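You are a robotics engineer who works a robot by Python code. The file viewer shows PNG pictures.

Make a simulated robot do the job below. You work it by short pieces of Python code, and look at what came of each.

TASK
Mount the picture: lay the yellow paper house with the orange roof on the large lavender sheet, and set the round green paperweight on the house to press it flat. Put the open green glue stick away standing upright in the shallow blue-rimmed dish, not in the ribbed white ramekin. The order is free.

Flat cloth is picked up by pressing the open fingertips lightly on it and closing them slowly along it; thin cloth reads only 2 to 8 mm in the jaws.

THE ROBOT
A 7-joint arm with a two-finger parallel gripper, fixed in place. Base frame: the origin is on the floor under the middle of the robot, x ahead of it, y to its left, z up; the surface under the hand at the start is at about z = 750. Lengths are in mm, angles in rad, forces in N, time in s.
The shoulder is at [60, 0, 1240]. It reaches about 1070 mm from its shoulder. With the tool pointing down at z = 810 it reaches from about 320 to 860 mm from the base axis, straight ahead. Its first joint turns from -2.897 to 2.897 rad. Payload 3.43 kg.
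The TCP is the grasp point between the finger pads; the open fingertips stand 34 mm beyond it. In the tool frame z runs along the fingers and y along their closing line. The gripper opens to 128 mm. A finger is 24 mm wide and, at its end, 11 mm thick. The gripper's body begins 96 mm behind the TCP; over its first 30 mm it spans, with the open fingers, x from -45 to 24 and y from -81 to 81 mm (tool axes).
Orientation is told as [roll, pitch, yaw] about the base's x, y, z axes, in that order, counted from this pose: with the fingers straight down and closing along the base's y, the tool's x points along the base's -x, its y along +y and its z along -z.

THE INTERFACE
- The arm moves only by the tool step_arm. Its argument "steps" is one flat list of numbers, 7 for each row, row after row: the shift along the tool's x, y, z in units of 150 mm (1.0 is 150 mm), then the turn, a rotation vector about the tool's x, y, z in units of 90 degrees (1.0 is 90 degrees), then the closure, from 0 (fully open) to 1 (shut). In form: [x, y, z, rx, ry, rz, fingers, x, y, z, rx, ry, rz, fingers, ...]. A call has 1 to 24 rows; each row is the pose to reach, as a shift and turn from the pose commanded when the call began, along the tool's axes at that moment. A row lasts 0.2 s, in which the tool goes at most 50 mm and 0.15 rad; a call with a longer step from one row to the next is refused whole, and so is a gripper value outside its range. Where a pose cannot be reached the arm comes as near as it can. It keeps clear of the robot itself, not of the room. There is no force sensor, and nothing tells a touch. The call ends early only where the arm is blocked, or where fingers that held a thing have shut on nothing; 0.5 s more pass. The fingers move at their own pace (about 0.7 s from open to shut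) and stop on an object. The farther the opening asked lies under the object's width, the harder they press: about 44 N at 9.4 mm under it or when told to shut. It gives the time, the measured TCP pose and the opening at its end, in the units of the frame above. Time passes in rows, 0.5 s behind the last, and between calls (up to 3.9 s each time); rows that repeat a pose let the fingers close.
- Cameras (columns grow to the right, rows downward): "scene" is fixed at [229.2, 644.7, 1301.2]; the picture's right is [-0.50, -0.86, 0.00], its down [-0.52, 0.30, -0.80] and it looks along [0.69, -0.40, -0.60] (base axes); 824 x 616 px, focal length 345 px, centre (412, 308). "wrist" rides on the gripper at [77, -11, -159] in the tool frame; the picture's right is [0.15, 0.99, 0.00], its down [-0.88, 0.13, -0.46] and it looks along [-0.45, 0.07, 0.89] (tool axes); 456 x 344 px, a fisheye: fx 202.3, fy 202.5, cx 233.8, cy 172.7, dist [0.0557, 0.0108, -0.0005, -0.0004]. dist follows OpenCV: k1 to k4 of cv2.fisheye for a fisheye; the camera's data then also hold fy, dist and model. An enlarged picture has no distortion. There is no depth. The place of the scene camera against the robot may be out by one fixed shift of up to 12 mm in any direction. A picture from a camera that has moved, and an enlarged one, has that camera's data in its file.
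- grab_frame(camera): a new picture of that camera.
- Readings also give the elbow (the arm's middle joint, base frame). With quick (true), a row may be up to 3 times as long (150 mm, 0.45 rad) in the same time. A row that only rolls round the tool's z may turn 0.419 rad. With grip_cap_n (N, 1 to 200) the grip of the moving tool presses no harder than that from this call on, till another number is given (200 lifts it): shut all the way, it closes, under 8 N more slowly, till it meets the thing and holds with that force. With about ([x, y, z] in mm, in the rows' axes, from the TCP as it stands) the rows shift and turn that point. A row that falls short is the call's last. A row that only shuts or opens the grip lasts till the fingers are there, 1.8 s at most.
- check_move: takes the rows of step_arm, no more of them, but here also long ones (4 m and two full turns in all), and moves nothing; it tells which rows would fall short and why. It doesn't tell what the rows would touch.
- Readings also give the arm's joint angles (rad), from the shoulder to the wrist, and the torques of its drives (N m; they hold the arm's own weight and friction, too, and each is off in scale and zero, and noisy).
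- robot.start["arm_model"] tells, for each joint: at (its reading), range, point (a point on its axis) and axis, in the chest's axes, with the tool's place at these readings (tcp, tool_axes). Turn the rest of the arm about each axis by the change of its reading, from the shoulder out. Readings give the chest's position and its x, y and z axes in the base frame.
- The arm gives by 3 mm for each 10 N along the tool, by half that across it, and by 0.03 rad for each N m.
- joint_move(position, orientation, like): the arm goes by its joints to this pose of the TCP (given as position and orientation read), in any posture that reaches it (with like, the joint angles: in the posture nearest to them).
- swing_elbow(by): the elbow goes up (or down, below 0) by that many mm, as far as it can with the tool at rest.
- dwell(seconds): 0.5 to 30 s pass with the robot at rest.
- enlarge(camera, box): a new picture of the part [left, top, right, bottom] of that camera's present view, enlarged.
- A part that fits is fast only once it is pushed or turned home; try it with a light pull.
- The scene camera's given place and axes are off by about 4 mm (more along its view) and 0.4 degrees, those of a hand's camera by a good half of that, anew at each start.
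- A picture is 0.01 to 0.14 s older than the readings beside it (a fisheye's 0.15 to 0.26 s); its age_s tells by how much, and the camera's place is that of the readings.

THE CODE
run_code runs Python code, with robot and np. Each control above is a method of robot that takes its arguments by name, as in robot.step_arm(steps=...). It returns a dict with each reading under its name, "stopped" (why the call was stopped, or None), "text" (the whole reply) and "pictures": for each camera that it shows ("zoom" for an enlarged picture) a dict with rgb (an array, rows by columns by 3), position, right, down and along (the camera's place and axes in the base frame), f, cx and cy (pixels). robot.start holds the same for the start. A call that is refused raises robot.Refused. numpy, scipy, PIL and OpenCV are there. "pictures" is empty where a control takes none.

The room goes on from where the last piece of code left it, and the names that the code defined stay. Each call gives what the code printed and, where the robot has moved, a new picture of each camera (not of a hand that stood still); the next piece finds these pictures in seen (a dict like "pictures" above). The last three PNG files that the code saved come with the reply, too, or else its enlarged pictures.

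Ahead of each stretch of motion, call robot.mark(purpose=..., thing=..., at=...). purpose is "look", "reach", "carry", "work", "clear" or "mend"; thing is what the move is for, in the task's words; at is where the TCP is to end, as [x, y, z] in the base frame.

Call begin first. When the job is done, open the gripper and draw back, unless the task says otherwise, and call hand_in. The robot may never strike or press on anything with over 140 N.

Request:
begin()

```text
The code runs in /workdir/runs/start0.
clock: 0.0
position: [644.1, -0.1, 1064.6]
orientation: [0.0, -0.002, 0.0]
gripper_width: 128.0
joint angles: [0.82, 1.756, -1.567, 1.754, -1.388, 1.541, -2.211]
joint torques: [0.02, 25.73, 12.16, -0.79, -0.02, -0.26, 0.12]
elbow: [381.5, -284.7, 1320.5]
chest position: [60.4, 0.8, 1239.9]
chest axes: [[1.0, -0.0002, 0.0001], [0.0002, 1.0, 0.0], [-0.0001, 0.0, 1.0]]
at 0 s; pictures: scene, wrist
```

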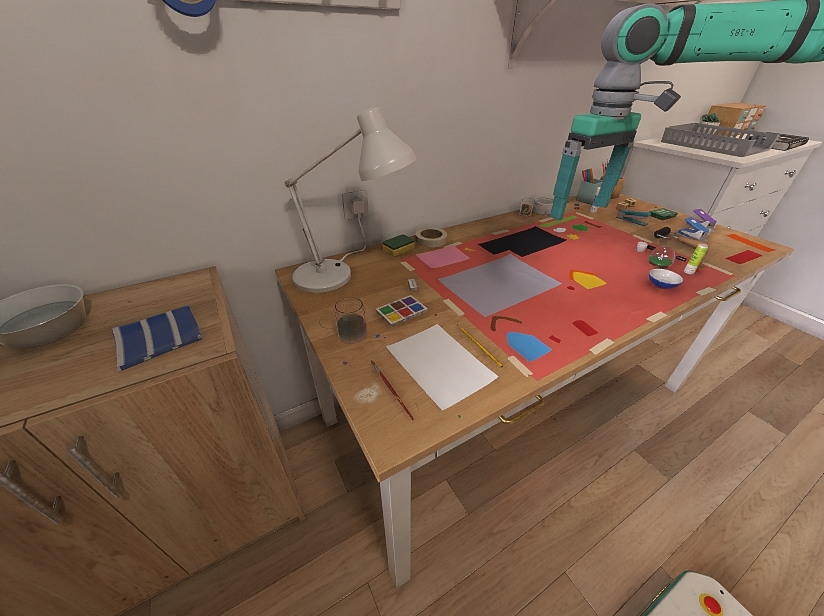

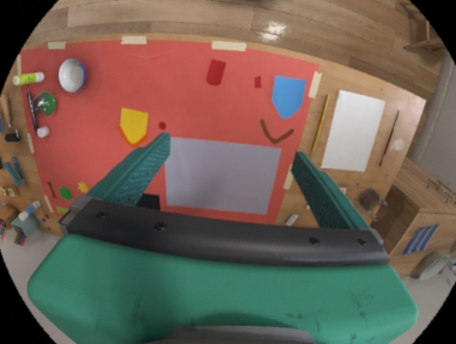

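```python
import json
print({k:v for k,v in robot.start.items() if k not in('pictures',)})
for k,p in robot.start['pictures'].items():
    print(k,{a:b for a,b in p.items() if a!='rgb'})
z1=robot.enlarge(camera='scene',box=[620,200,760,305])
z2=robot.enlarge(camera='scene',box=[500,215,640,320])
z3=robot.enlarge(camera='scene',box=[400,150,824,400])
```

```text
{'stopped': None, 'text': 'clock: 0.0\nposition: [644.1, -0.1, 1064.6]\norientation: [0.0, -0.002, 0.0]\ngripper_width: 128.0\njoint angles: [0.82, 1.756, -1.567, 1.754, -1.388, 1.541, -2.211]\njoint torques: [0.02, 25.73, 12.16, -0.79, -0.02, -0.26, 0.12]\nelbow: [381.5, -284.7, 1320.5]\nchest position: [60.4, 0.8, 1239.9]\nchest axes: [[1.0, -0.0002, 0.0001], [0.0002, 1.0, 0.0], [-0.0001, 0.0, 1.0]]', 'clock': 0.0, 'position': [644.1, -0.1, 1064.6], 'orientation': [0.0, -0.002, 0.0], 'gripper_width': 128.0, 'joint angles': [0.82, 1.756, -1.567, 1.754, -1.388, 1.541, -2.211], 'joint torques': [0.02, 25.73, 12.16, -0.79, -0.02, -0.26, 0.12], 'elbow': [381.5, -284.7, 1320.5], 'chest position': [60.4, 0.8, 1239.9], 'chest axes': [[1.0, -0.0002, 0.0001], [0.0002, 1.0, 0.0], [-0.0001, 0.0, 1.0]], 'arm_model': {'at': [0.821, 1.75615, -1.56731, 1.75336, -1.38789, 1.5406, -2.21098], 'range': [[-2.86234, 2.86234], [-1.46608, 2.16421], [-2.56563, 2.56563], [0.03491, 2.56563], [-2.86234, 2.86234], [-2.00713, 2.00713], [-3.00197, 3.00197]], 'point': [[0.1, 0.1, 100.2], [0.1, 0.1, 0.2], [87.4, -93.7, 24.2], [320.8, -284.9, 80.4], [426.6, -209.7, 84.1], [583.3, 0.3, 76.1], [583.3, 0.3, 6.1]], 'axis': [[-0.0001, 0.0, -1.0], [-0.7318, -0.6815, 0.0001], [0.6699, -0.7192, 0.1843], [-0.1281, 0.1326, 0.9829], [0.5976, 0.8013, -0.0302], [-0.8016, 0.5978, -0.0001], [0.0, -0.0001, -1.0]], 'slides': [False, False, False, False, False,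 False, False], 'tcp': [583.3, 0.3, -174.9], 'tool_axes': [[-1.0, 0.0006, 0.0], [0.0006, 1.0, -0.0001], [0.0, -0.0001, -1.0]]}}
scene {'position': array([ 229.2,  644.7, 1301.2]), 'right': array([-0.5024, -0.8646,  0.    ]), 'down': array([-0.5186,  0.3013, -0.8002]), 'along': array([ 0.6919, -0.402 , -0.5997]), 'f': 345.1, 'cx': 412.0, 'cy': 308.0, 'age_s': 0.066}
wrist {'position': array([ 566.8,  -11.6, 1222.9]), 'right': array([-1.441e-01,  9.895e-01,  7.000e-04]), 'down': array([0.8809, 0.128 , 0.4557]), 'along': array([ 0.4508,  0.0663, -0.8902]), 'f': 202.3, 'cx': 233.8, 'cy': 172.7, 'fy': 202.5, 'dist': array([ 0.0557,  0.0108, -0.0005, -0.0004]), 'model': 'fisheye', 'age_s': 0.191}
at 0 s; pictures: 002_zoom.png, 003_zoom.png, 004_zoom.png
```

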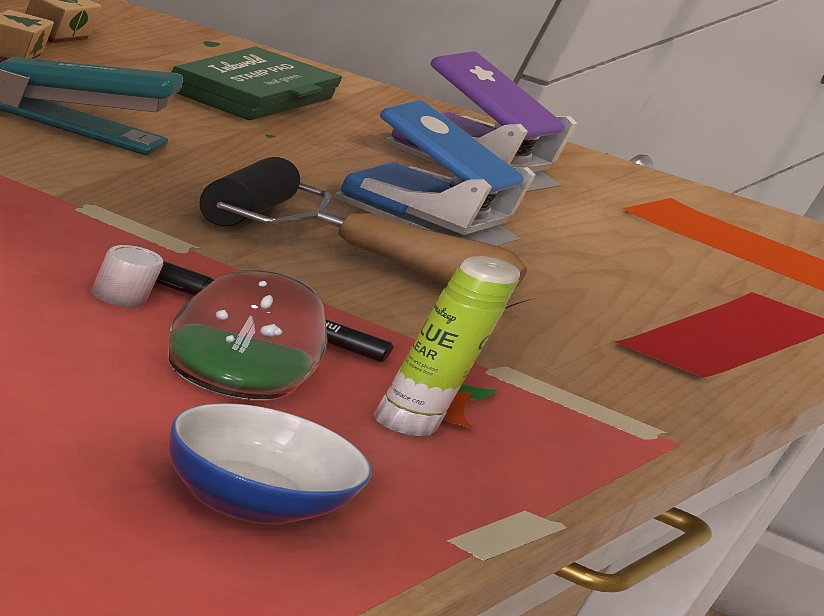

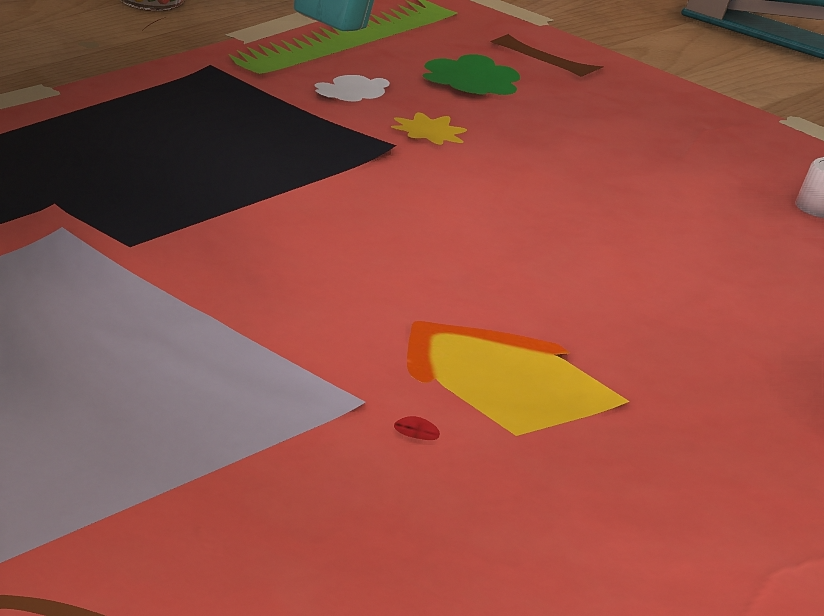

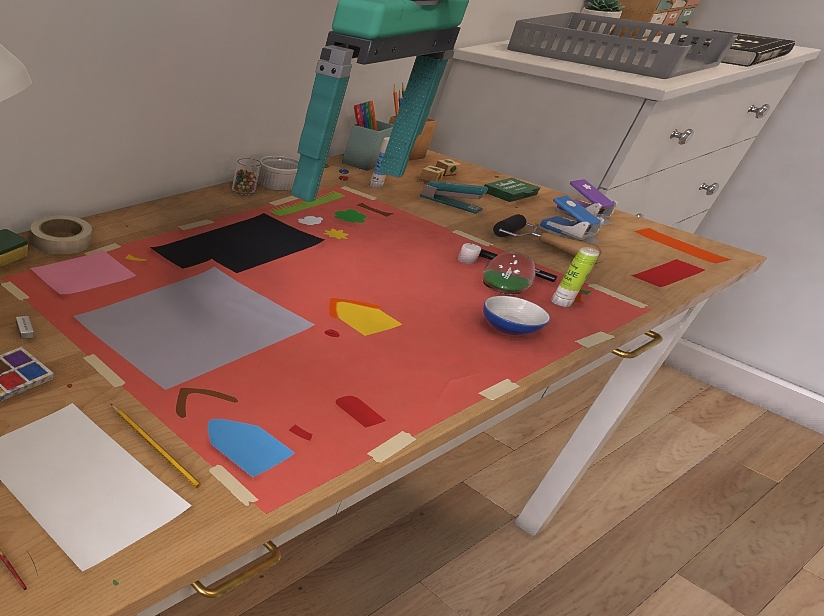

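```python
w1=robot.enlarge(camera='wrist',box=[5,45,115,145])
w2=robot.enlarge(camera='wrist',box=[95,90,185,160])
w3=robot.enlarge(camera='wrist',box=[140,110,310,235])
for w in (w1,w2,w3,z1):
    print({a:b for a,b in w['pictures']['zoom'].items() if a!='rgb'}, w['pictures']['zoom']['rgb'].shape)
```

```text
{'position': array([ 566.8,  -11.6, 1222.9]), 'right': array([-1.441e-01,  9.895e-01,  7.000e-04]), 'down': array([0.8809, 0.128 , 0.4557]), 'along': array([ 0.4508,  0.0663, -0.8902]), 'f': 228.8, 'cx': 490.6, 'cy': 490.6, 'age_s': 0.191} (456, 456, 3)
{'position': array([ 566.8,  -11.6, 1222.9]), 'right': array([-1.441e-01,  9.895e-01,  7.000e-04]), 'down': array([0.8809, 0.128 , 0.4557]), 'along': array([ 0.4508,  0.0663, -0.8902]), 'f': 774.8, 'cx': 645.9, 'cy': 444.7, 'age_s': 0.191} (456, 456, 3)
{'position': array([ 566.8,  -11.6, 1222.9]), 'right': array([-1.441e-01,  9.895e-01,  7.000e-04]), 'down': array([0.8809, 0.128 , 0.4557]), 'along': array([ 0.4508,  0.0663, -0.8902]), 'f': 500.6, 'cx': 253.9, 'cy': 228.4, 'age_s': 0.191} (456, 456, 3)
{'position': array([ 229.2,  644.7, 1301.2]), 'right': array([-0.5024, -0.8646,  0.    ]), 'down': array([-0.5186,  0.3013, -0.8002]), 'along': array([ 0.6919, -0.402 , -0.5997]), 'f': 2024.3, 'cx': -1218.9, 'cy': 633.6, 'age_s': 0.066} (616, 824, 3)
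at 0 s; pictures: 005_zoom.png, 006_zoom.png, 007_zoom.png
```

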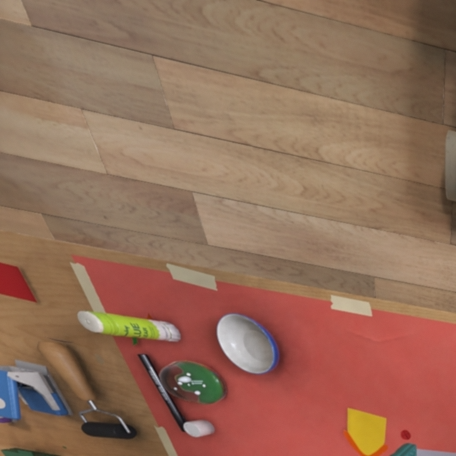

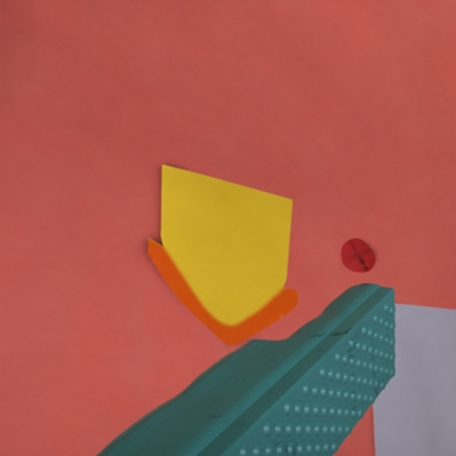

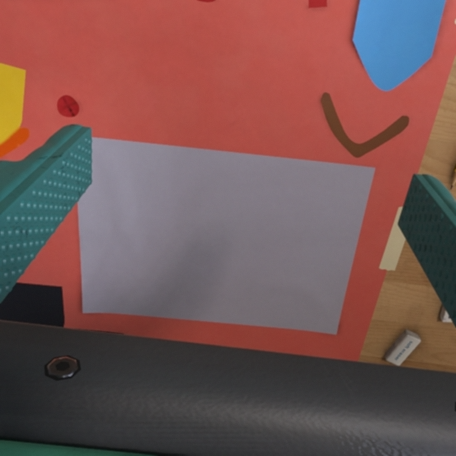

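```python
import cv2
from PIL import Image
from scipy.spatial.transform import Rotation as Rot
def P(r):
    if 'pictures' in r:
        r=r['pictures']; return r['zoom'] if 'zoom' in r else list(r.values())[0]
    return r
def ray(p,u,v):
    p=P(p)
    if p.get('model')=='fisheye':
        K=np.array([[p['f'],0,p['cx']],[0,p['fy'],p['cy']],[0,0,1]])
        x,y=cv2.fisheye.undistortPoints(np.array([[[u,v]]],float),K,np.array(p['dist']))[0,0]
    else:
        x=(u-p['cx'])/p['f']; y=(v-p['cy'])/p['f']
    d=x*np.array(p['right'])+y*np.array(p['down'])+np.array(p['along'])
    return np.array(p['position'],float),d/np.linalg.norm(d)
def onz(p,u,v,z=750):
    o,d=ray(p,u,v); return o+d*(z-o[2])/d[2]
def tri(*rs):
    A=np.zeros((3,3));b=np.zeros(3)
    for o,d in rs:
        M=np.eye(3)-np.outer(d,d);A+=M;b+=M@o
    x=np.linalg.solve(A,b)
    return x,[round(float(np.linalg.norm(np.cross(x-o,d))),1) for o,d in rs]
def proj(p,X):
    p=P(p); X=np.array(X,float)-p['position']
    c=np.array([X@p['right'],X@p['down'],X@p['along']])
    if p.get('model')=='fisheye':
        K=np.array([[p['f'],0,p['cx']],[0,p['fy'],p['cy']],[0,0,1]])
        return cv2.fisheye.distortPoints(np.array([[c[:2]/c[2]]]),K,np.array(p['dist']))[0,0]
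    return np.array([p['cx']+p['f']*c[0]/c[2],p['cy']+p['f']*c[1]/c[2]])
np.set_printoptions(precision=1,suppress=True)
for n,a,b in [('base -y',(630,402),(162,164)),('base +y',(517,435),(293,199)),('eave -y',(569,353),(148,239)),('top',(414,321),(231,346))]:
    print(n,tri(ray(z2,*a),ray(w2,*b)),onz(z2,*a),onz(w2,*b))
print('red',tri(ray(z2,417,428),ray(w2,358,255)))
for n,a,b in [('s1',(167,388),(375,168)),('s2',(74,316),(337,334)),('s3',(216,267),(83,312))]:
    print(n,tri(ray(z3,*a),ray(w3,*b)),onz(z3,*a),onz(w3,*b))
print(onz(z2,365,402))
print('glue top',tri(ray(z1,490,268),ray(w1,88,320)))
print('glue base',onz(z1,407,418),onz(w1,174,333))
print('dish',tri(ray(z1,272,449),ray(w1,245,343)))
print('pw',tri(ray(z1,242,340),ray(w1,196,384)))
a=robot.enlarge(camera='scene',box=[560,260,615,298])
b=robot.enlarge(camera='wrist',box=[112,100,158,150])
c=robot.enlarge(camera='scene',box=[635,235,715,295])
```

```text
base -y (array([ 669.4, -272. ,  757.9]), [5.8, 5.8]) [ 680.5 -281.6  750. ] [ 666.1 -279.5  750. ]
base +y (array([ 679. , -200.5,  756. ]), [6.0, 6.0]) [ 689.3 -207.1  750. ] [ 675.1 -205.8  750. ]
eave -y (array([ 714.5, -286.5,  757.4]), [6.0, 6.0]) [ 726.4 -296.1  750. ] [ 711.5 -293.7  750. ]
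top (array([ 777.6, -246. ,  755.1]), [6.1, 6.1]) [ 789.  -253.1  750. ] [ 774.1 -250.8  750. ]
red (array([ 707.4, -164.2,  755.2]), [6.4, 6.4])
s1 (array([725. , 134.5, 757.2]), [5.9, 5.9]) [738.8 127.8 750. ] [721.8 133.6 750. ]
s2 (array([933.6, 142.6, 756.4]), [5.6, 5.6]) [950.6 135.1 750. ] [931.7 141.8 750. ]
s3 (array([ 943.1, -153.7,  757.1]), [5.1, 5.1]) [ 960.  -166.1  750. ] [ 942.6 -156.9  750. ]
[ 747.3 -166.7  750. ]
glue top (array([ 584.8, -537.6,  851.9]), [5.7, 5.7])
glue base [ 597.3 -564.4  750. ] [ 583.8 -557.5  750. ]
dish (array([ 585.4, -401.7,  788.4]), [6.4, 6.4])
pw (array([ 661.6, -513.9,  780.9]), [6.0, 6.0])
at 0 s; pictures: 008_zoom.png, 009_zoom.png, 010_zoom.png
```

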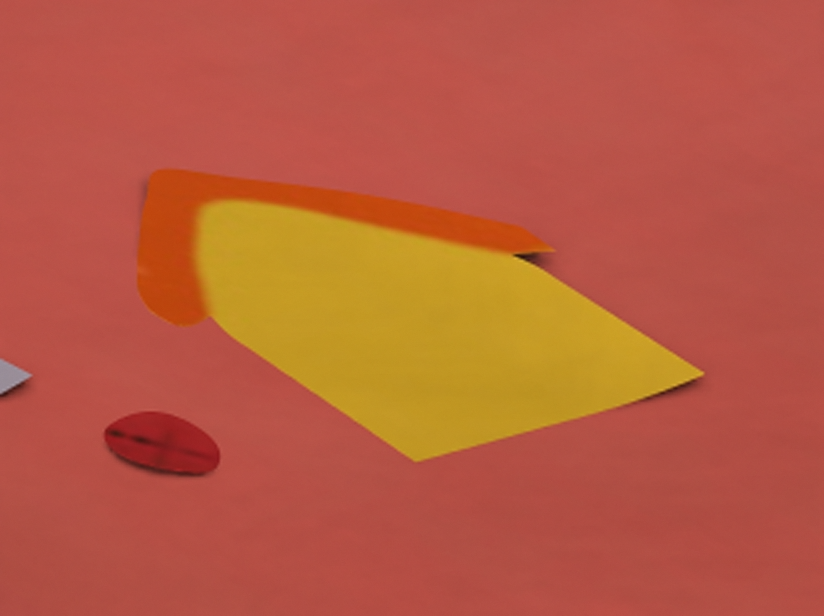

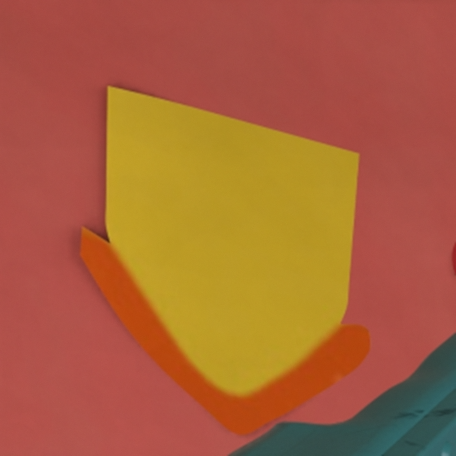

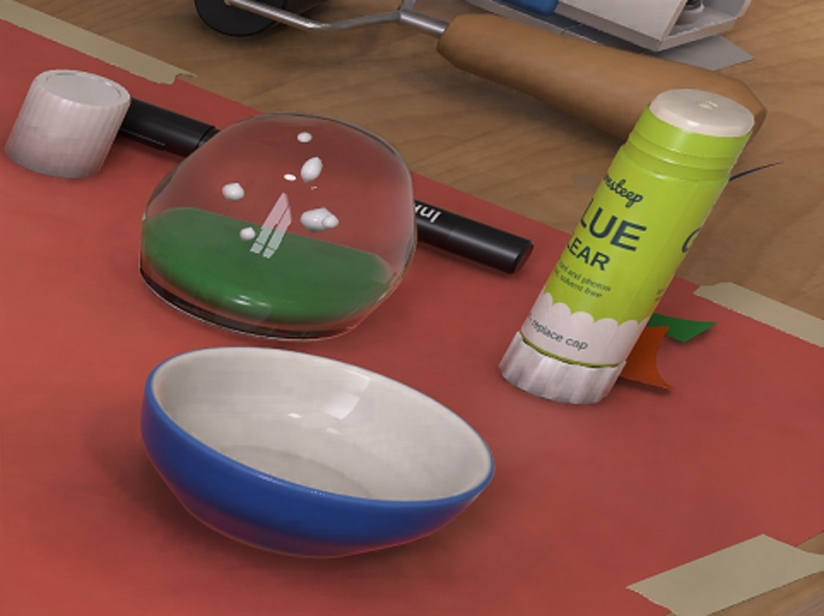

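```python
f1=robot.enlarge(camera='scene',box=[535,150,635,225])
from PIL import ImageDraw
def draw(p,pts,name,scale=1):
    im=Image.fromarray(P(p)['rgb']); 
    if scale!=1: im=im.resize((im.width*scale,im.height*scale),Image.LANCZOS)
    d=ImageDraw.Draw(im)
    for X in pts:
        u,v=(proj(p,X))*scale; d.ellipse([u-2,v-2,u+2,v+2],outline=(0,255,255))
    im.save(name)
T=np.array([644.1,-0.1,1064.6])
pts=[T+[sx*12,sy*yy,-34] for sx in(-1,1) for sy in (-1,1) for yy in (64,75)]
draw(f1,pts,'f1.png')
f2=robot.enlarge(camera='wrist',box=[130,100,340,240])
draw(f2,pts,'f2.png',2)
f3=robot.enlarge(camera='scene',box=[500,150,660,250])
Image.fromarray(P(f3)['rgb']).save('f3.png')
```

```text
at 0 s; pictures: f1.png, f2.png, f3.png
```

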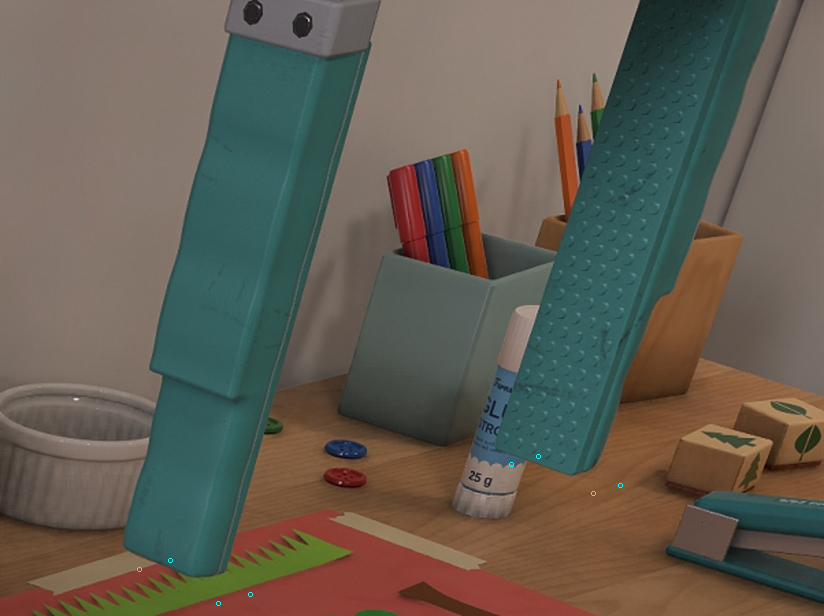

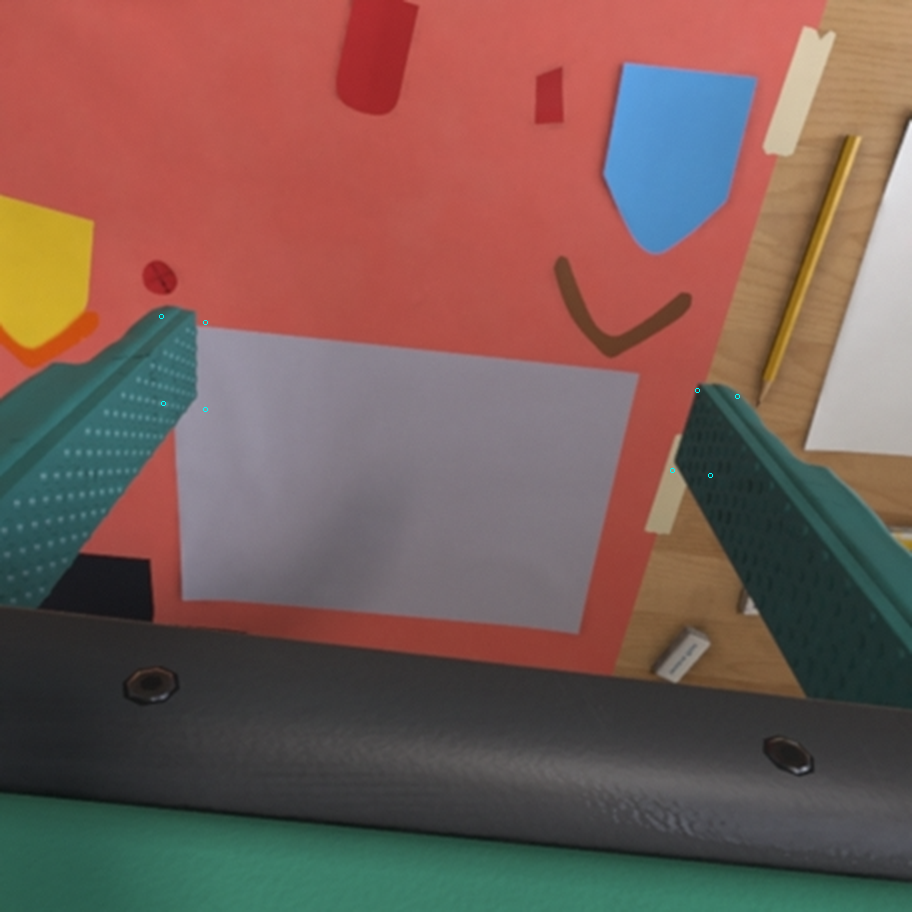

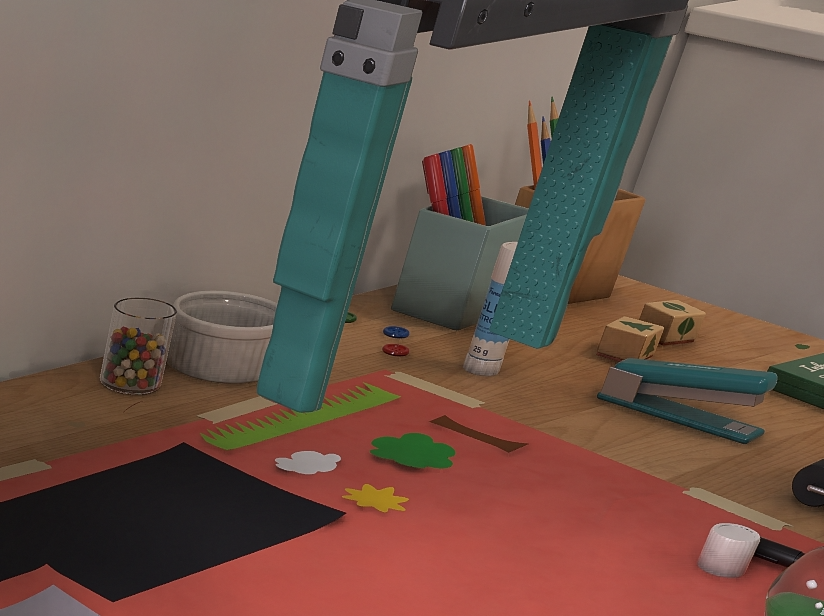

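```python
R0=np.diag([-1.,1,-1])
def RM(rpy): return Rot.from_euler('xyz',rpy).as_matrix()@R0
cmd={'p':np.array([644.0,0,1064.8]),'R':RM([0,0,0]),'w':128.}
hist=[]
def rows_for(poses):
    out=[]
    for p,R,w in poses:
        d=cmd['R'].T@(np.array(p)-cmd['p'])/150
        rv=Rot.from_matrix(cmd['R'].T@R).as_rotvec()/(np.pi/2)
        out+=list(d)+list(rv)+[float(np.clip(1-w/128,0,1))]
    return [float(x) for x in out]
def run(poses,**kw):
    r=robot.step_arm(steps=rows_for(poses),**kw)
    p,R,w=poses[-1]; cmd.update(p=np.array(p,float),R=R,w=w)
    hist.append(r)
    print('cmd',cmd['p'],'w',w,'| stopped',r['stopped'],'pos',r['position'],r['orientation'],'w',r['gripper_width'],'t',r['clock'])
    print('  q',r['joint angles'],'tau',r['joint torques'],'elbow',r['elbow'])
    return r
def ease(t): return 0.5-0.5*np.cos(np.pi*t)
def path(pts,rpy=None,w=None,n=None,vmax=40,wspan=(0,1),rspan=(0,1)):
    # Bezier from the commanded point through control points pts (last is the goal)
    C=[cmd['p']]+[np.array(p,float) for p in pts]
    from math import comb
    ts=np.linspace(0,1,400);k=len(C)-1
    B=sum(comb(k,i)*np.outer(ts**i*(1-ts)**(k-i),C[i]) for i in range(k+1))
    s=np.r_[0,np.cumsum(np.linalg.norm(np.diff(B,axis=0),axis=1))]
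    R1=cmd['R'] if rpy is None else (rpy if np.shape(rpy)==(3,3) else RM(rpy))
    w1=cmd['w'] if w is None else w
    rv=Rot.from_matrix(cmd['R'].T@R1).as_rotvec()
    if n is None: n=int(max(2,np.ceil(1.57*s[-1]/vmax),np.ceil(1.57*np.linalg.norm(rv)/(rspan[1]-rspan[0])/0.14)))
    out=[]
    for i in range(1,n+1):
        e=ease(i/n)
        p=np.array([np.interp(e*s[-1],s,B[:,j]) for j in range(3)]) if s[-1]>1e-6 else C[-1]
        er=np.clip((e-rspan[0])/(rspan[1]-rspan[0]),0,1); ew=np.clip((e-wspan[0])/(wspan[1]-wspan[0]),0,1)
        out.append((p,cmd['R']@Rot.from_rotvec(rv*er).as_matrix(),cmd['w']+(w1-cmd['w'])*ew))
    return out
def chk(poses): print(robot.check_move(steps=rows_for(poses))['text'])
ps=path([[716,-245,950],[716,-245,835]],[0,0,-0.11],50)
print(len(ps))
Ry=RM([0,0,-0.11])
chk(ps+[([716,-245,783],Ry,50),([716,-245,850],Ry,0),([820,-8,850],RM([0,0,0]),0),([820,-8,784],RM([0,0,0]),0),([820,-8,900],RM([0,0,0]),0),([660,-515,900],RM([0,0,-0.7]),0),([660,-515,790],RM([0,0,-0.7]),0)])
```

```text
15
every row is in reach
at 0 s; pictures: scene, wrist
```

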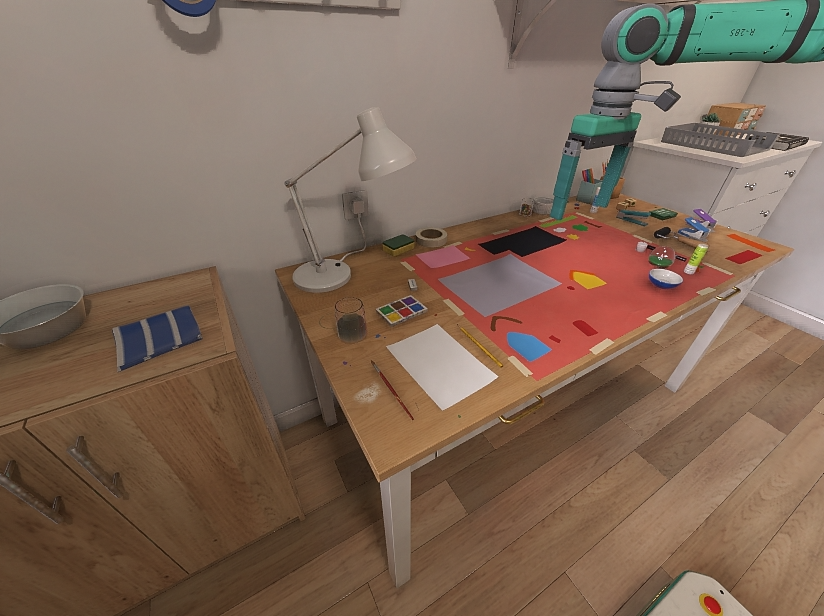

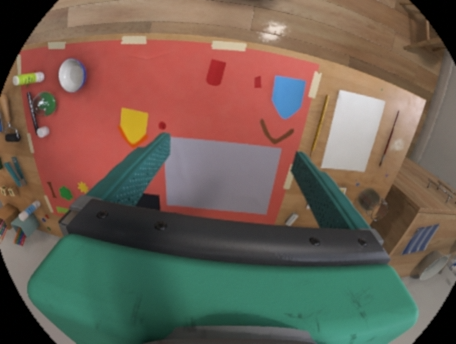

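```python
ref={}
ref['w_dish']=robot.enlarge(camera='wrist',box=[52,55,94,97])
ref['w_pw']=robot.enlarge(camera='wrist',box=[22,86,64,142])
ref['w_glue']=robot.enlarge(camera='wrist',box=[10,66,50,92])
ref['w_blue']=robot.enlarge(camera='wrist',box=[245,60,330,150])
ref['s_sheet']=robot.enlarge(camera='scene',box=[430,235,575,335])
ref['s_blue']=robot.enlarge(camera='scene',box=[485,300,605,385])
robot.mark(purpose='reach',thing='yellow paper house with the orange roof',at=[716,-245,783])
r=run(ps)
h1=robot.enlarge(camera='wrist',box=[160,110,300,250])
h2=robot.enlarge(camera='scene',box=[555,235,635,295])
h3=robot.enlarge(camera='wrist',box=[100,60,400,260])
```

```text
cmd [ 716. -245.  835.] w 50.0 | stopped None pos [714.9, -244.5, 834.2] [0.004, 0.003, -0.111] w 50.1 t 3.5
  q [0.932, 1.456, -1.791, 1.227, -1.602, 1.326, -2.719] tau [0.55, 30.44, 10.77, 1.45, -0.08, -0.22, 0.1] elbow [347.8, -323.0, 1180.0]
at 4 s; pictures: scene, wrist, 023_zoom.png, 024_zoom.png, 025_zoom.png
```

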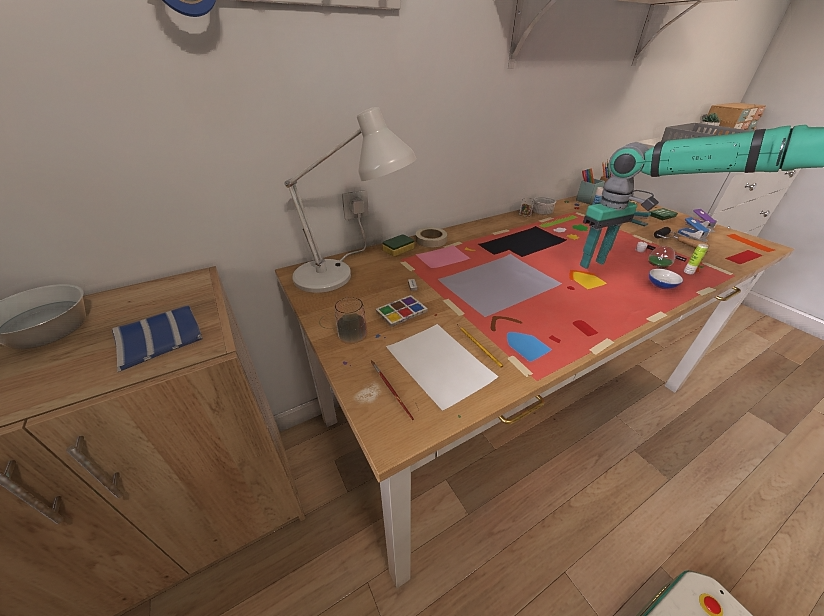

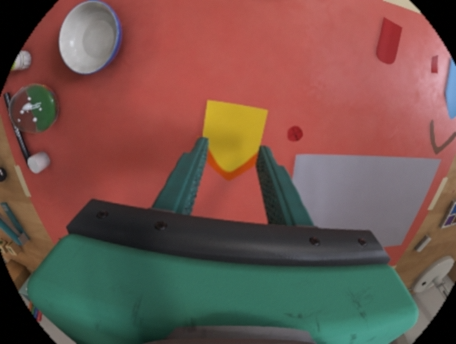

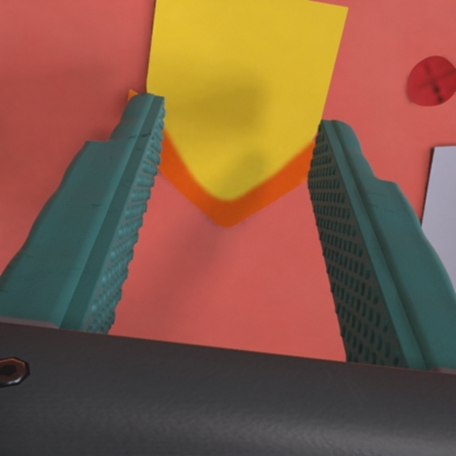

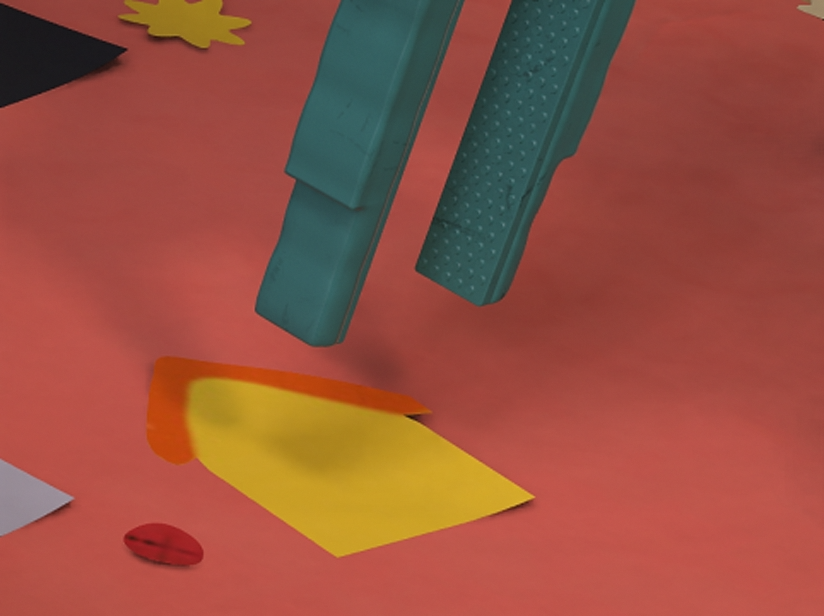

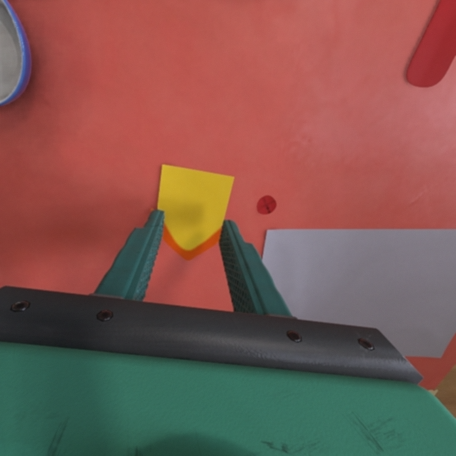

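```python
r1=r
g1=robot.enlarge(camera='wrist',box=[190,85,310,195])
g2=robot.enlarge(camera='wrist',box=[52,0,130,78])
g3=robot.enlarge(camera='wrist',box=[0,76,70,180])
g4=robot.enlarge(camera='wrist',box=[380,110,456,200])
def up(p,name,s=2): 
    im=Image.fromarray(P(p)['rgb']); im.resize((im.width*s,im.height*s),Image.LANCZOS).save(name)
up(g1,'g1.png');up(g2,'g2.png');up(g3,'g3.png')
```

```text
at 4 s; pictures: g1.png, g2.png, g3.png
```

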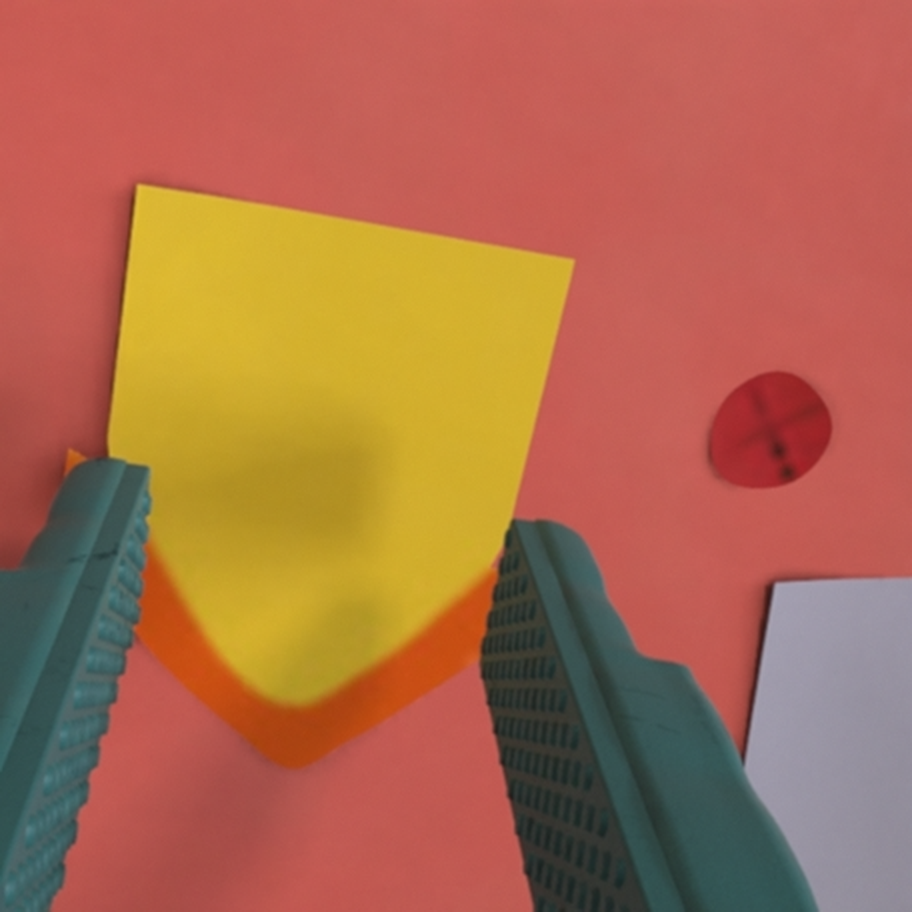

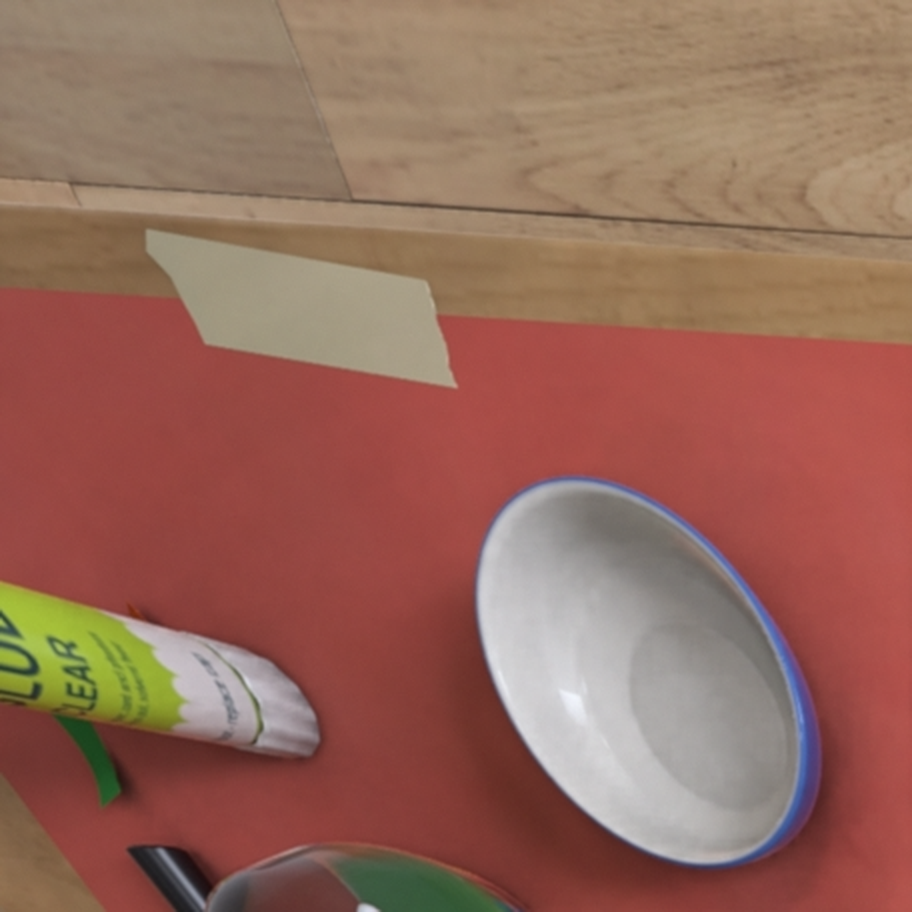

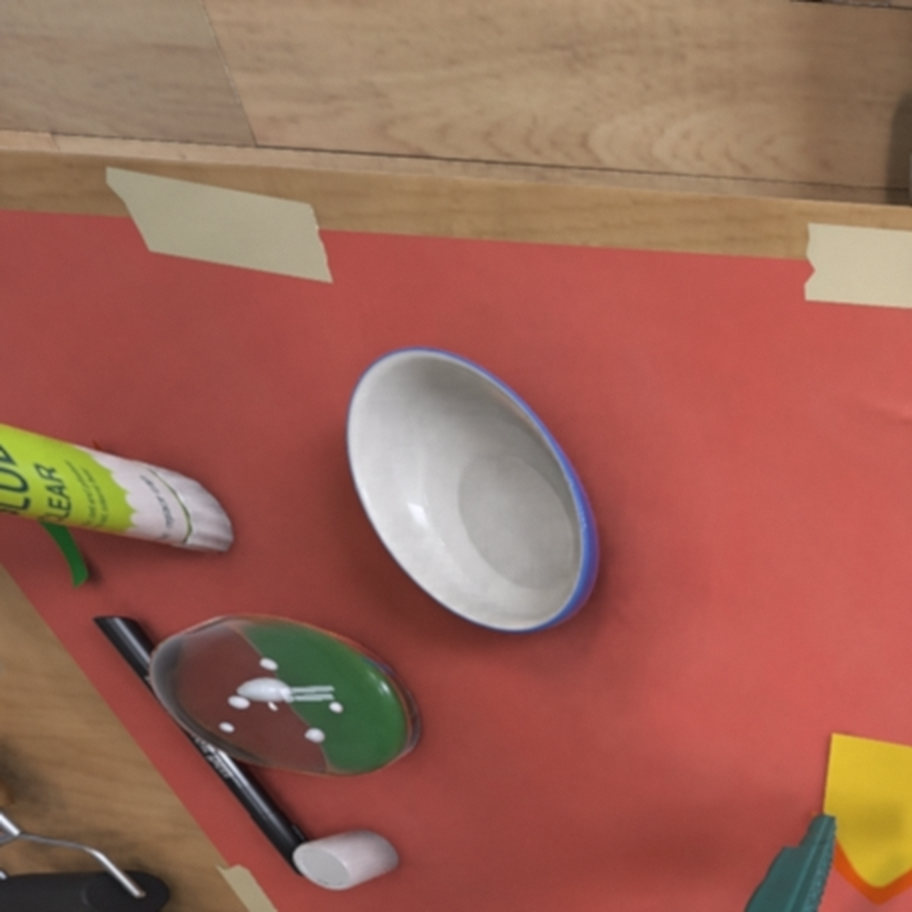

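```python
from scipy.optimize import least_squares
S0=robot.start
def tool(r): return np.array(r['position']),RM(r['orientation'])
def H(u,v): return (u/2,v/2)
obs={
'hb-':[(a,None,(705,374)),(b,S0,(107,85)),(g1,r1,H(137,183))],
'hb+':[(a,None,(416,462)),(b,S0,(359,153)),(g1,r1,H(575,259))],
'eave':[(a,None,(556,251)),(b,S0,(82,226)),(g1,r1,H(69,448))],
'top':[(a,None,(152,171)),(b,S0,(240,435)),(g1,r1,H(295,769))],
'red':[(a,None,(163,444)),(w2,S0,(358,255)),(g1,r1,H(771,430))],
's0':[(a,None,(32,376)),(g1,r1,H(774,582))],
's1':[(z3,None,(167,388)),(f2,S0,H(639,374))],
's2':[(z3,None,(74,316)),(f2,S0,H(579,633)),(h3,r1,(442,357))],
's3':[(z2,None,(62,227)),(f2,S0,H(183,600))],
't1':[(z1,None,(447,541)),(w1,S0,(217,290)),(g2,r1,H(458,388))],
't2':[(z1,None,(485,560)),(w1,S0,(214,276)),(g2,r1,H(428,281))],
't3':[(z1,None,(566,527)),(w1,S0,(166,264)),(g2,r1,H(146,229))],
't4':[(z1,None,(525,511)),(w1,S0,(173,278)),(g2,r1,H(205,344))],
}
fobs=[(f1,None,S0,(-1,-1),(496,448)),(f1,None,S0,(1,-1),(570,474)),(h2,None,r1,(-1,-1),(415,270)),(h2,None,r1,(1,-1),(480,305)),
(g1,r1,r1,(1,-1),H(150,467)),(g1,r1,r1,(1,1),H(513,520)),(g1,r1,r1,(-1,1),H(482,660)),
(f2,S0,S0,(1,-1),H(195,312)),(f2,S0,S0,(-1,-1),H(197,398)),(f2,S0,S0,(1,1),H(698,384)),(f2,S0,S0,(-1,1),H(676,462))]
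def corr(p,x=None):
    x=cal if x is None else x
    p=dict(P(p)); sc=np.linalg.norm(p['position']-np.array([229.2,644.7,1301.2]))<1
    M=np.array([p['right'],p['down'],p['along']]).T
    d=x[0:6] if sc else x[6:12]
    p['position']=p['position']+M@d[:3]
    M=M@Rot.from_rotvec(d[3:]/1000).as_matrix()
    p['right'],p['down'],p['along']=M.T
    return p
def solve():
    names=list(obs)
    X0=np.concatenate([tri(*[ray(p,*uv) for p,_,uv in obs[n]])[0] for n in names])
    def res(x):
        o=list(x[:3]/8)+list(x[3:6]/6)+list(x[6:9]/2)+list(x[9:12]/4)+[(x[12]-11.5)/1]
        for i,n in enumerate(names):
            X=x[13+3*i:16+3*i]
            for p,_,uv in obs[n]:
                q=corr(p,x); D=np.linalg.norm(X-q['position'])
                oo,d=ray(q,*uv); o+=list(np.cross(X-oo,d)/0.6)
        for p,_,rr,(sx,sy),uv in fobs:
            T,R=tool(rr); X=T+R@[sx*x[12],sy*rr['gripper_width']/2,34]
            oo,d=ray(corr(p,x),*uv); o+=list(np.cross(X-oo,d)/0.8)
        return np.array(o)
    s=least_squares(res,np.r_[np.zeros(12),12,X0])
    cov=np.linalg.inv(s.jac.T@s.jac); sd=np.sqrt(np.diag(cov))
    print(s.x[:13],sd[:13],'rms',np.sqrt(np.mean(s.fun**2)))
    for i,n in enumerate(names): print(n,s.x[13+3*i:16+3*i],sd[13+3*i:16+3*i])
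    print(np.linalg.norm(s.fun[-3*len(fobs):].reshape(-1,3),axis=1))
    return s.x[:13]
cal=solve()
```

```text
[ 2.6  5.5 -3.4 -3.7  2.3 -5.9  2.1  0.4  4.3 -4.4 -3.  -2.7 11.2] [2.  2.4 2.1 2.6 1.9 2.6 0.4 0.6 0.7 2.3 1.2 2.  0.3] rms 0.5206883513935976
hb- [ 670.1 -276.8  751.1] [0.5 0.7 1. ]
hb+ [ 679.6 -204.6  748.8] [0.6 0.6 0.9]
eave [ 713.8 -289.7  752. ] [0.6 0.7 1.1]
top [ 778.1 -248.8  749.4] [0.7 0.6 1. ]
red [ 707.2 -167.   749.2] [0.6 0.5 0.9]
s0 [ 735.  -161.8  750.8] [0.7 0.6 0.9]
s1 [724.  133.3 752.2] [1.1 0.7 1.2]
s2 [932.2 141.7 751.7] [1.3 0.9 1.1]
s3 [ 944.6 -154.2  753. ] [1.5 1.2 1.6]
t1 [ 517.2 -460.5  748.8] [0.7 1.2 1.2]
t2 [ 499.5 -457.9  749.3] [0.7 1.2 1.2]
t3 [ 494.7 -524.2  749.6] [0.8 1.4 1.3]
t4 [ 511.9 -523.5  748.7] [0.8 1.4 1.3]
[0.6 0.2 0.5 0.8 2.5 1.3 1.3 1.5 0.9 1.3 1.4]
at 4 s; pictures: none, as the robot has not moved
```

```python
ps=path([[715,-245.8,782.3]],[-0.002,-0.002,-0.115],50,n=6)
r=run(ps)
k1=robot.enlarge(camera='wrist',box=[180,100,300,220])
k2=robot.enlarge(camera='scene',box=[555,245,625,298])
```

```text
cmd [ 715.  -245.8  782.3] w 50.0 | stopped None pos [713.4, -246.2, 785.6] [-0.001, -0.007, -0.113] w 50.1 t 5.0
  q [0.916, 1.395, -1.827, 1.176, -1.641, 1.264, -2.735] tau [0.77, 26.57, 7.19, 1.47, 0.13, -0.09, 0.13] elbow [350.3, -314.6, 1153.2]
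at 5 s; pictures: scene, wrist, 032_zoom.png, 033_zoom.png
```

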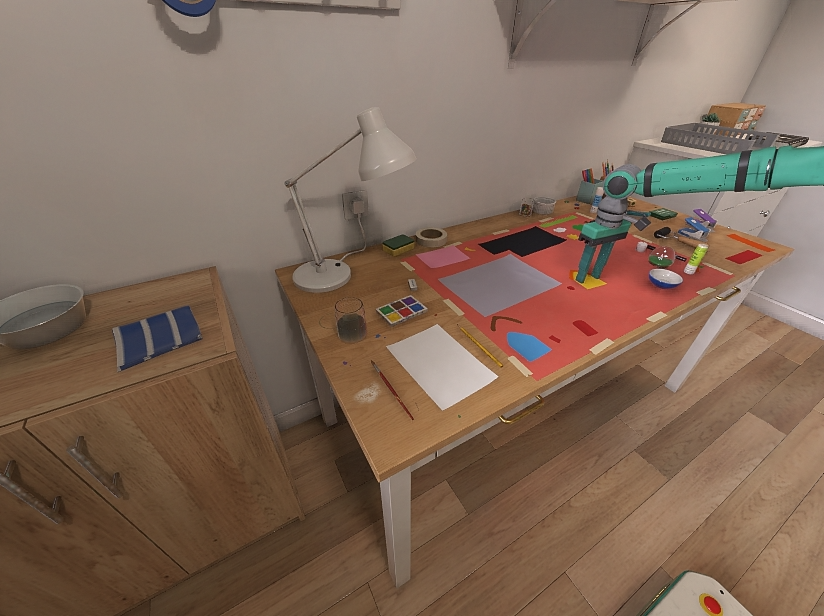

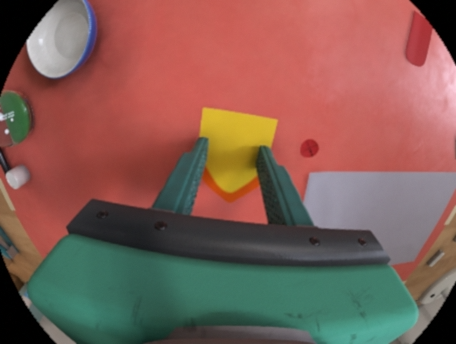

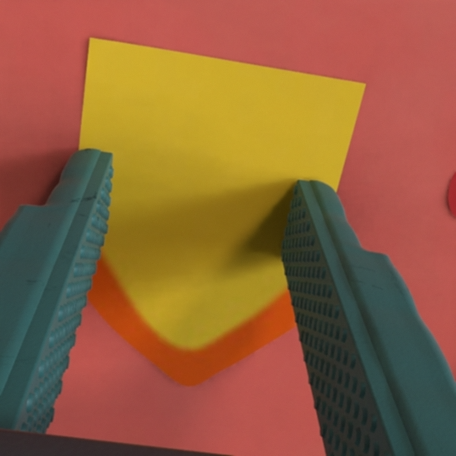

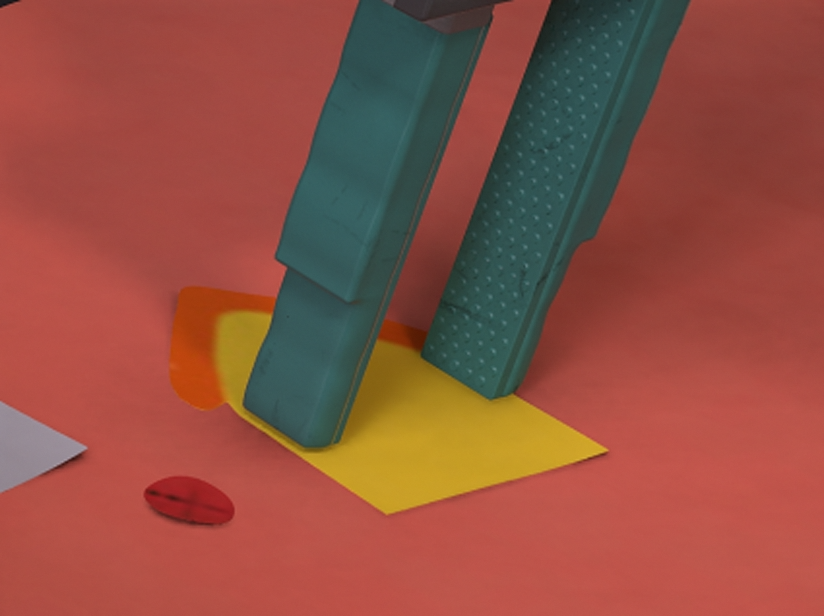

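```python
r2=r
ps=[(cmd['p'],cmd['R'],w) for w in np.linspace(46,14,9)]
r=run(ps,grip_cap_n=20)
k1=robot.enlarge(camera='wrist',box=[180,100,300,220])
k2=robot.enlarge(camera='scene',box=[555,245,625,298])
```

```text
cmd [ 715.  -245.8  782.3] w 14.0 | stopped None pos [716.4, -244.4, 785.1] [-0.002, -0.003, -0.114] w 11.7 t 13.3
  q [0.916, 1.396, -1.829, 1.176, -1.639, 1.267, -2.73] tau [-0.59, 26.83, 8.27, 0.43, -0.32, -0.77, 0.11] elbow [353.5, -312.8, 1151.3]
at 13 s; pictures: scene, wrist, 036_zoom.png, 037_zoom.png
```

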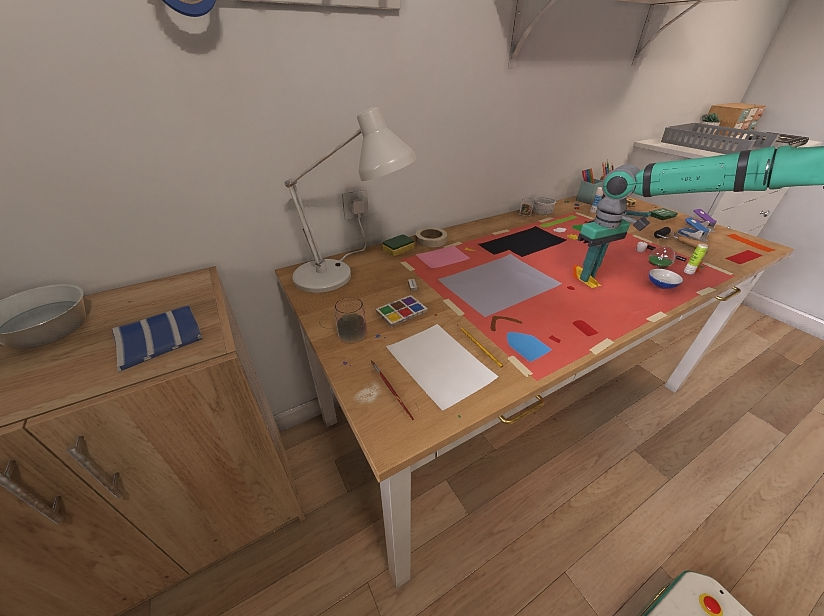

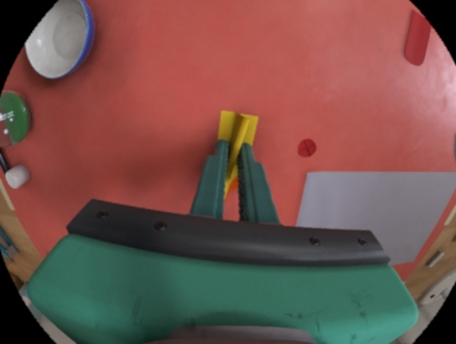

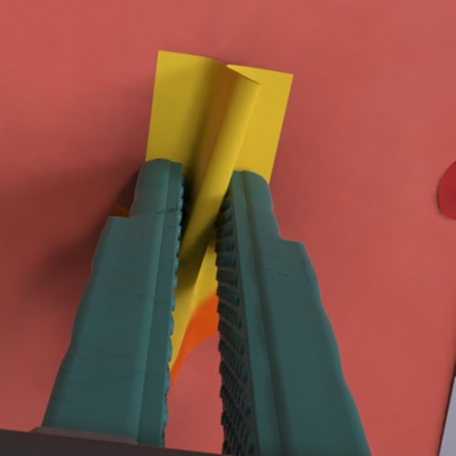

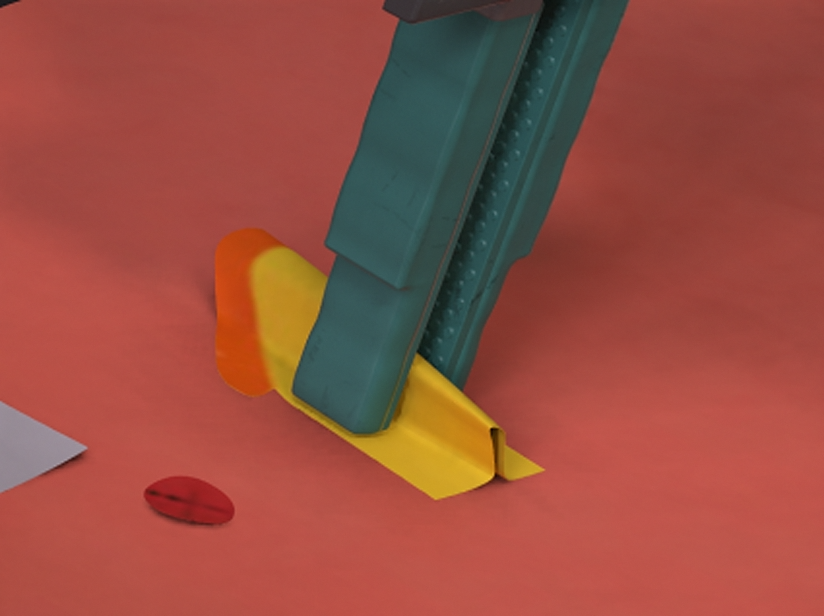

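```python
ps=[(cmd['p'],cmd['R'],w) for w in (7,0)]
r=run(ps,grip_cap_n=12)
k1=robot.enlarge(camera='wrist',box=[180,100,300,220])
k2=robot.enlarge(camera='scene',box=[555,245,625,298])
```

```text
cmd [ 715.  -245.8  782.3] w 0 | stopped None pos [714.7, -245.7, 785.1] [-0.002, -0.004, -0.117] w 2.1 t 14.9
  q [0.913, 1.396, -1.829, 1.175, -1.641, 1.265, -2.73] tau [-0.25, 26.79, 7.48, 1.8, 0.23, -0.17, 0.12] elbow [353.1, -313.4, 1156.3]
at 15 s; pictures: scene, wrist, 040_zoom.png, 041_zoom.png
```

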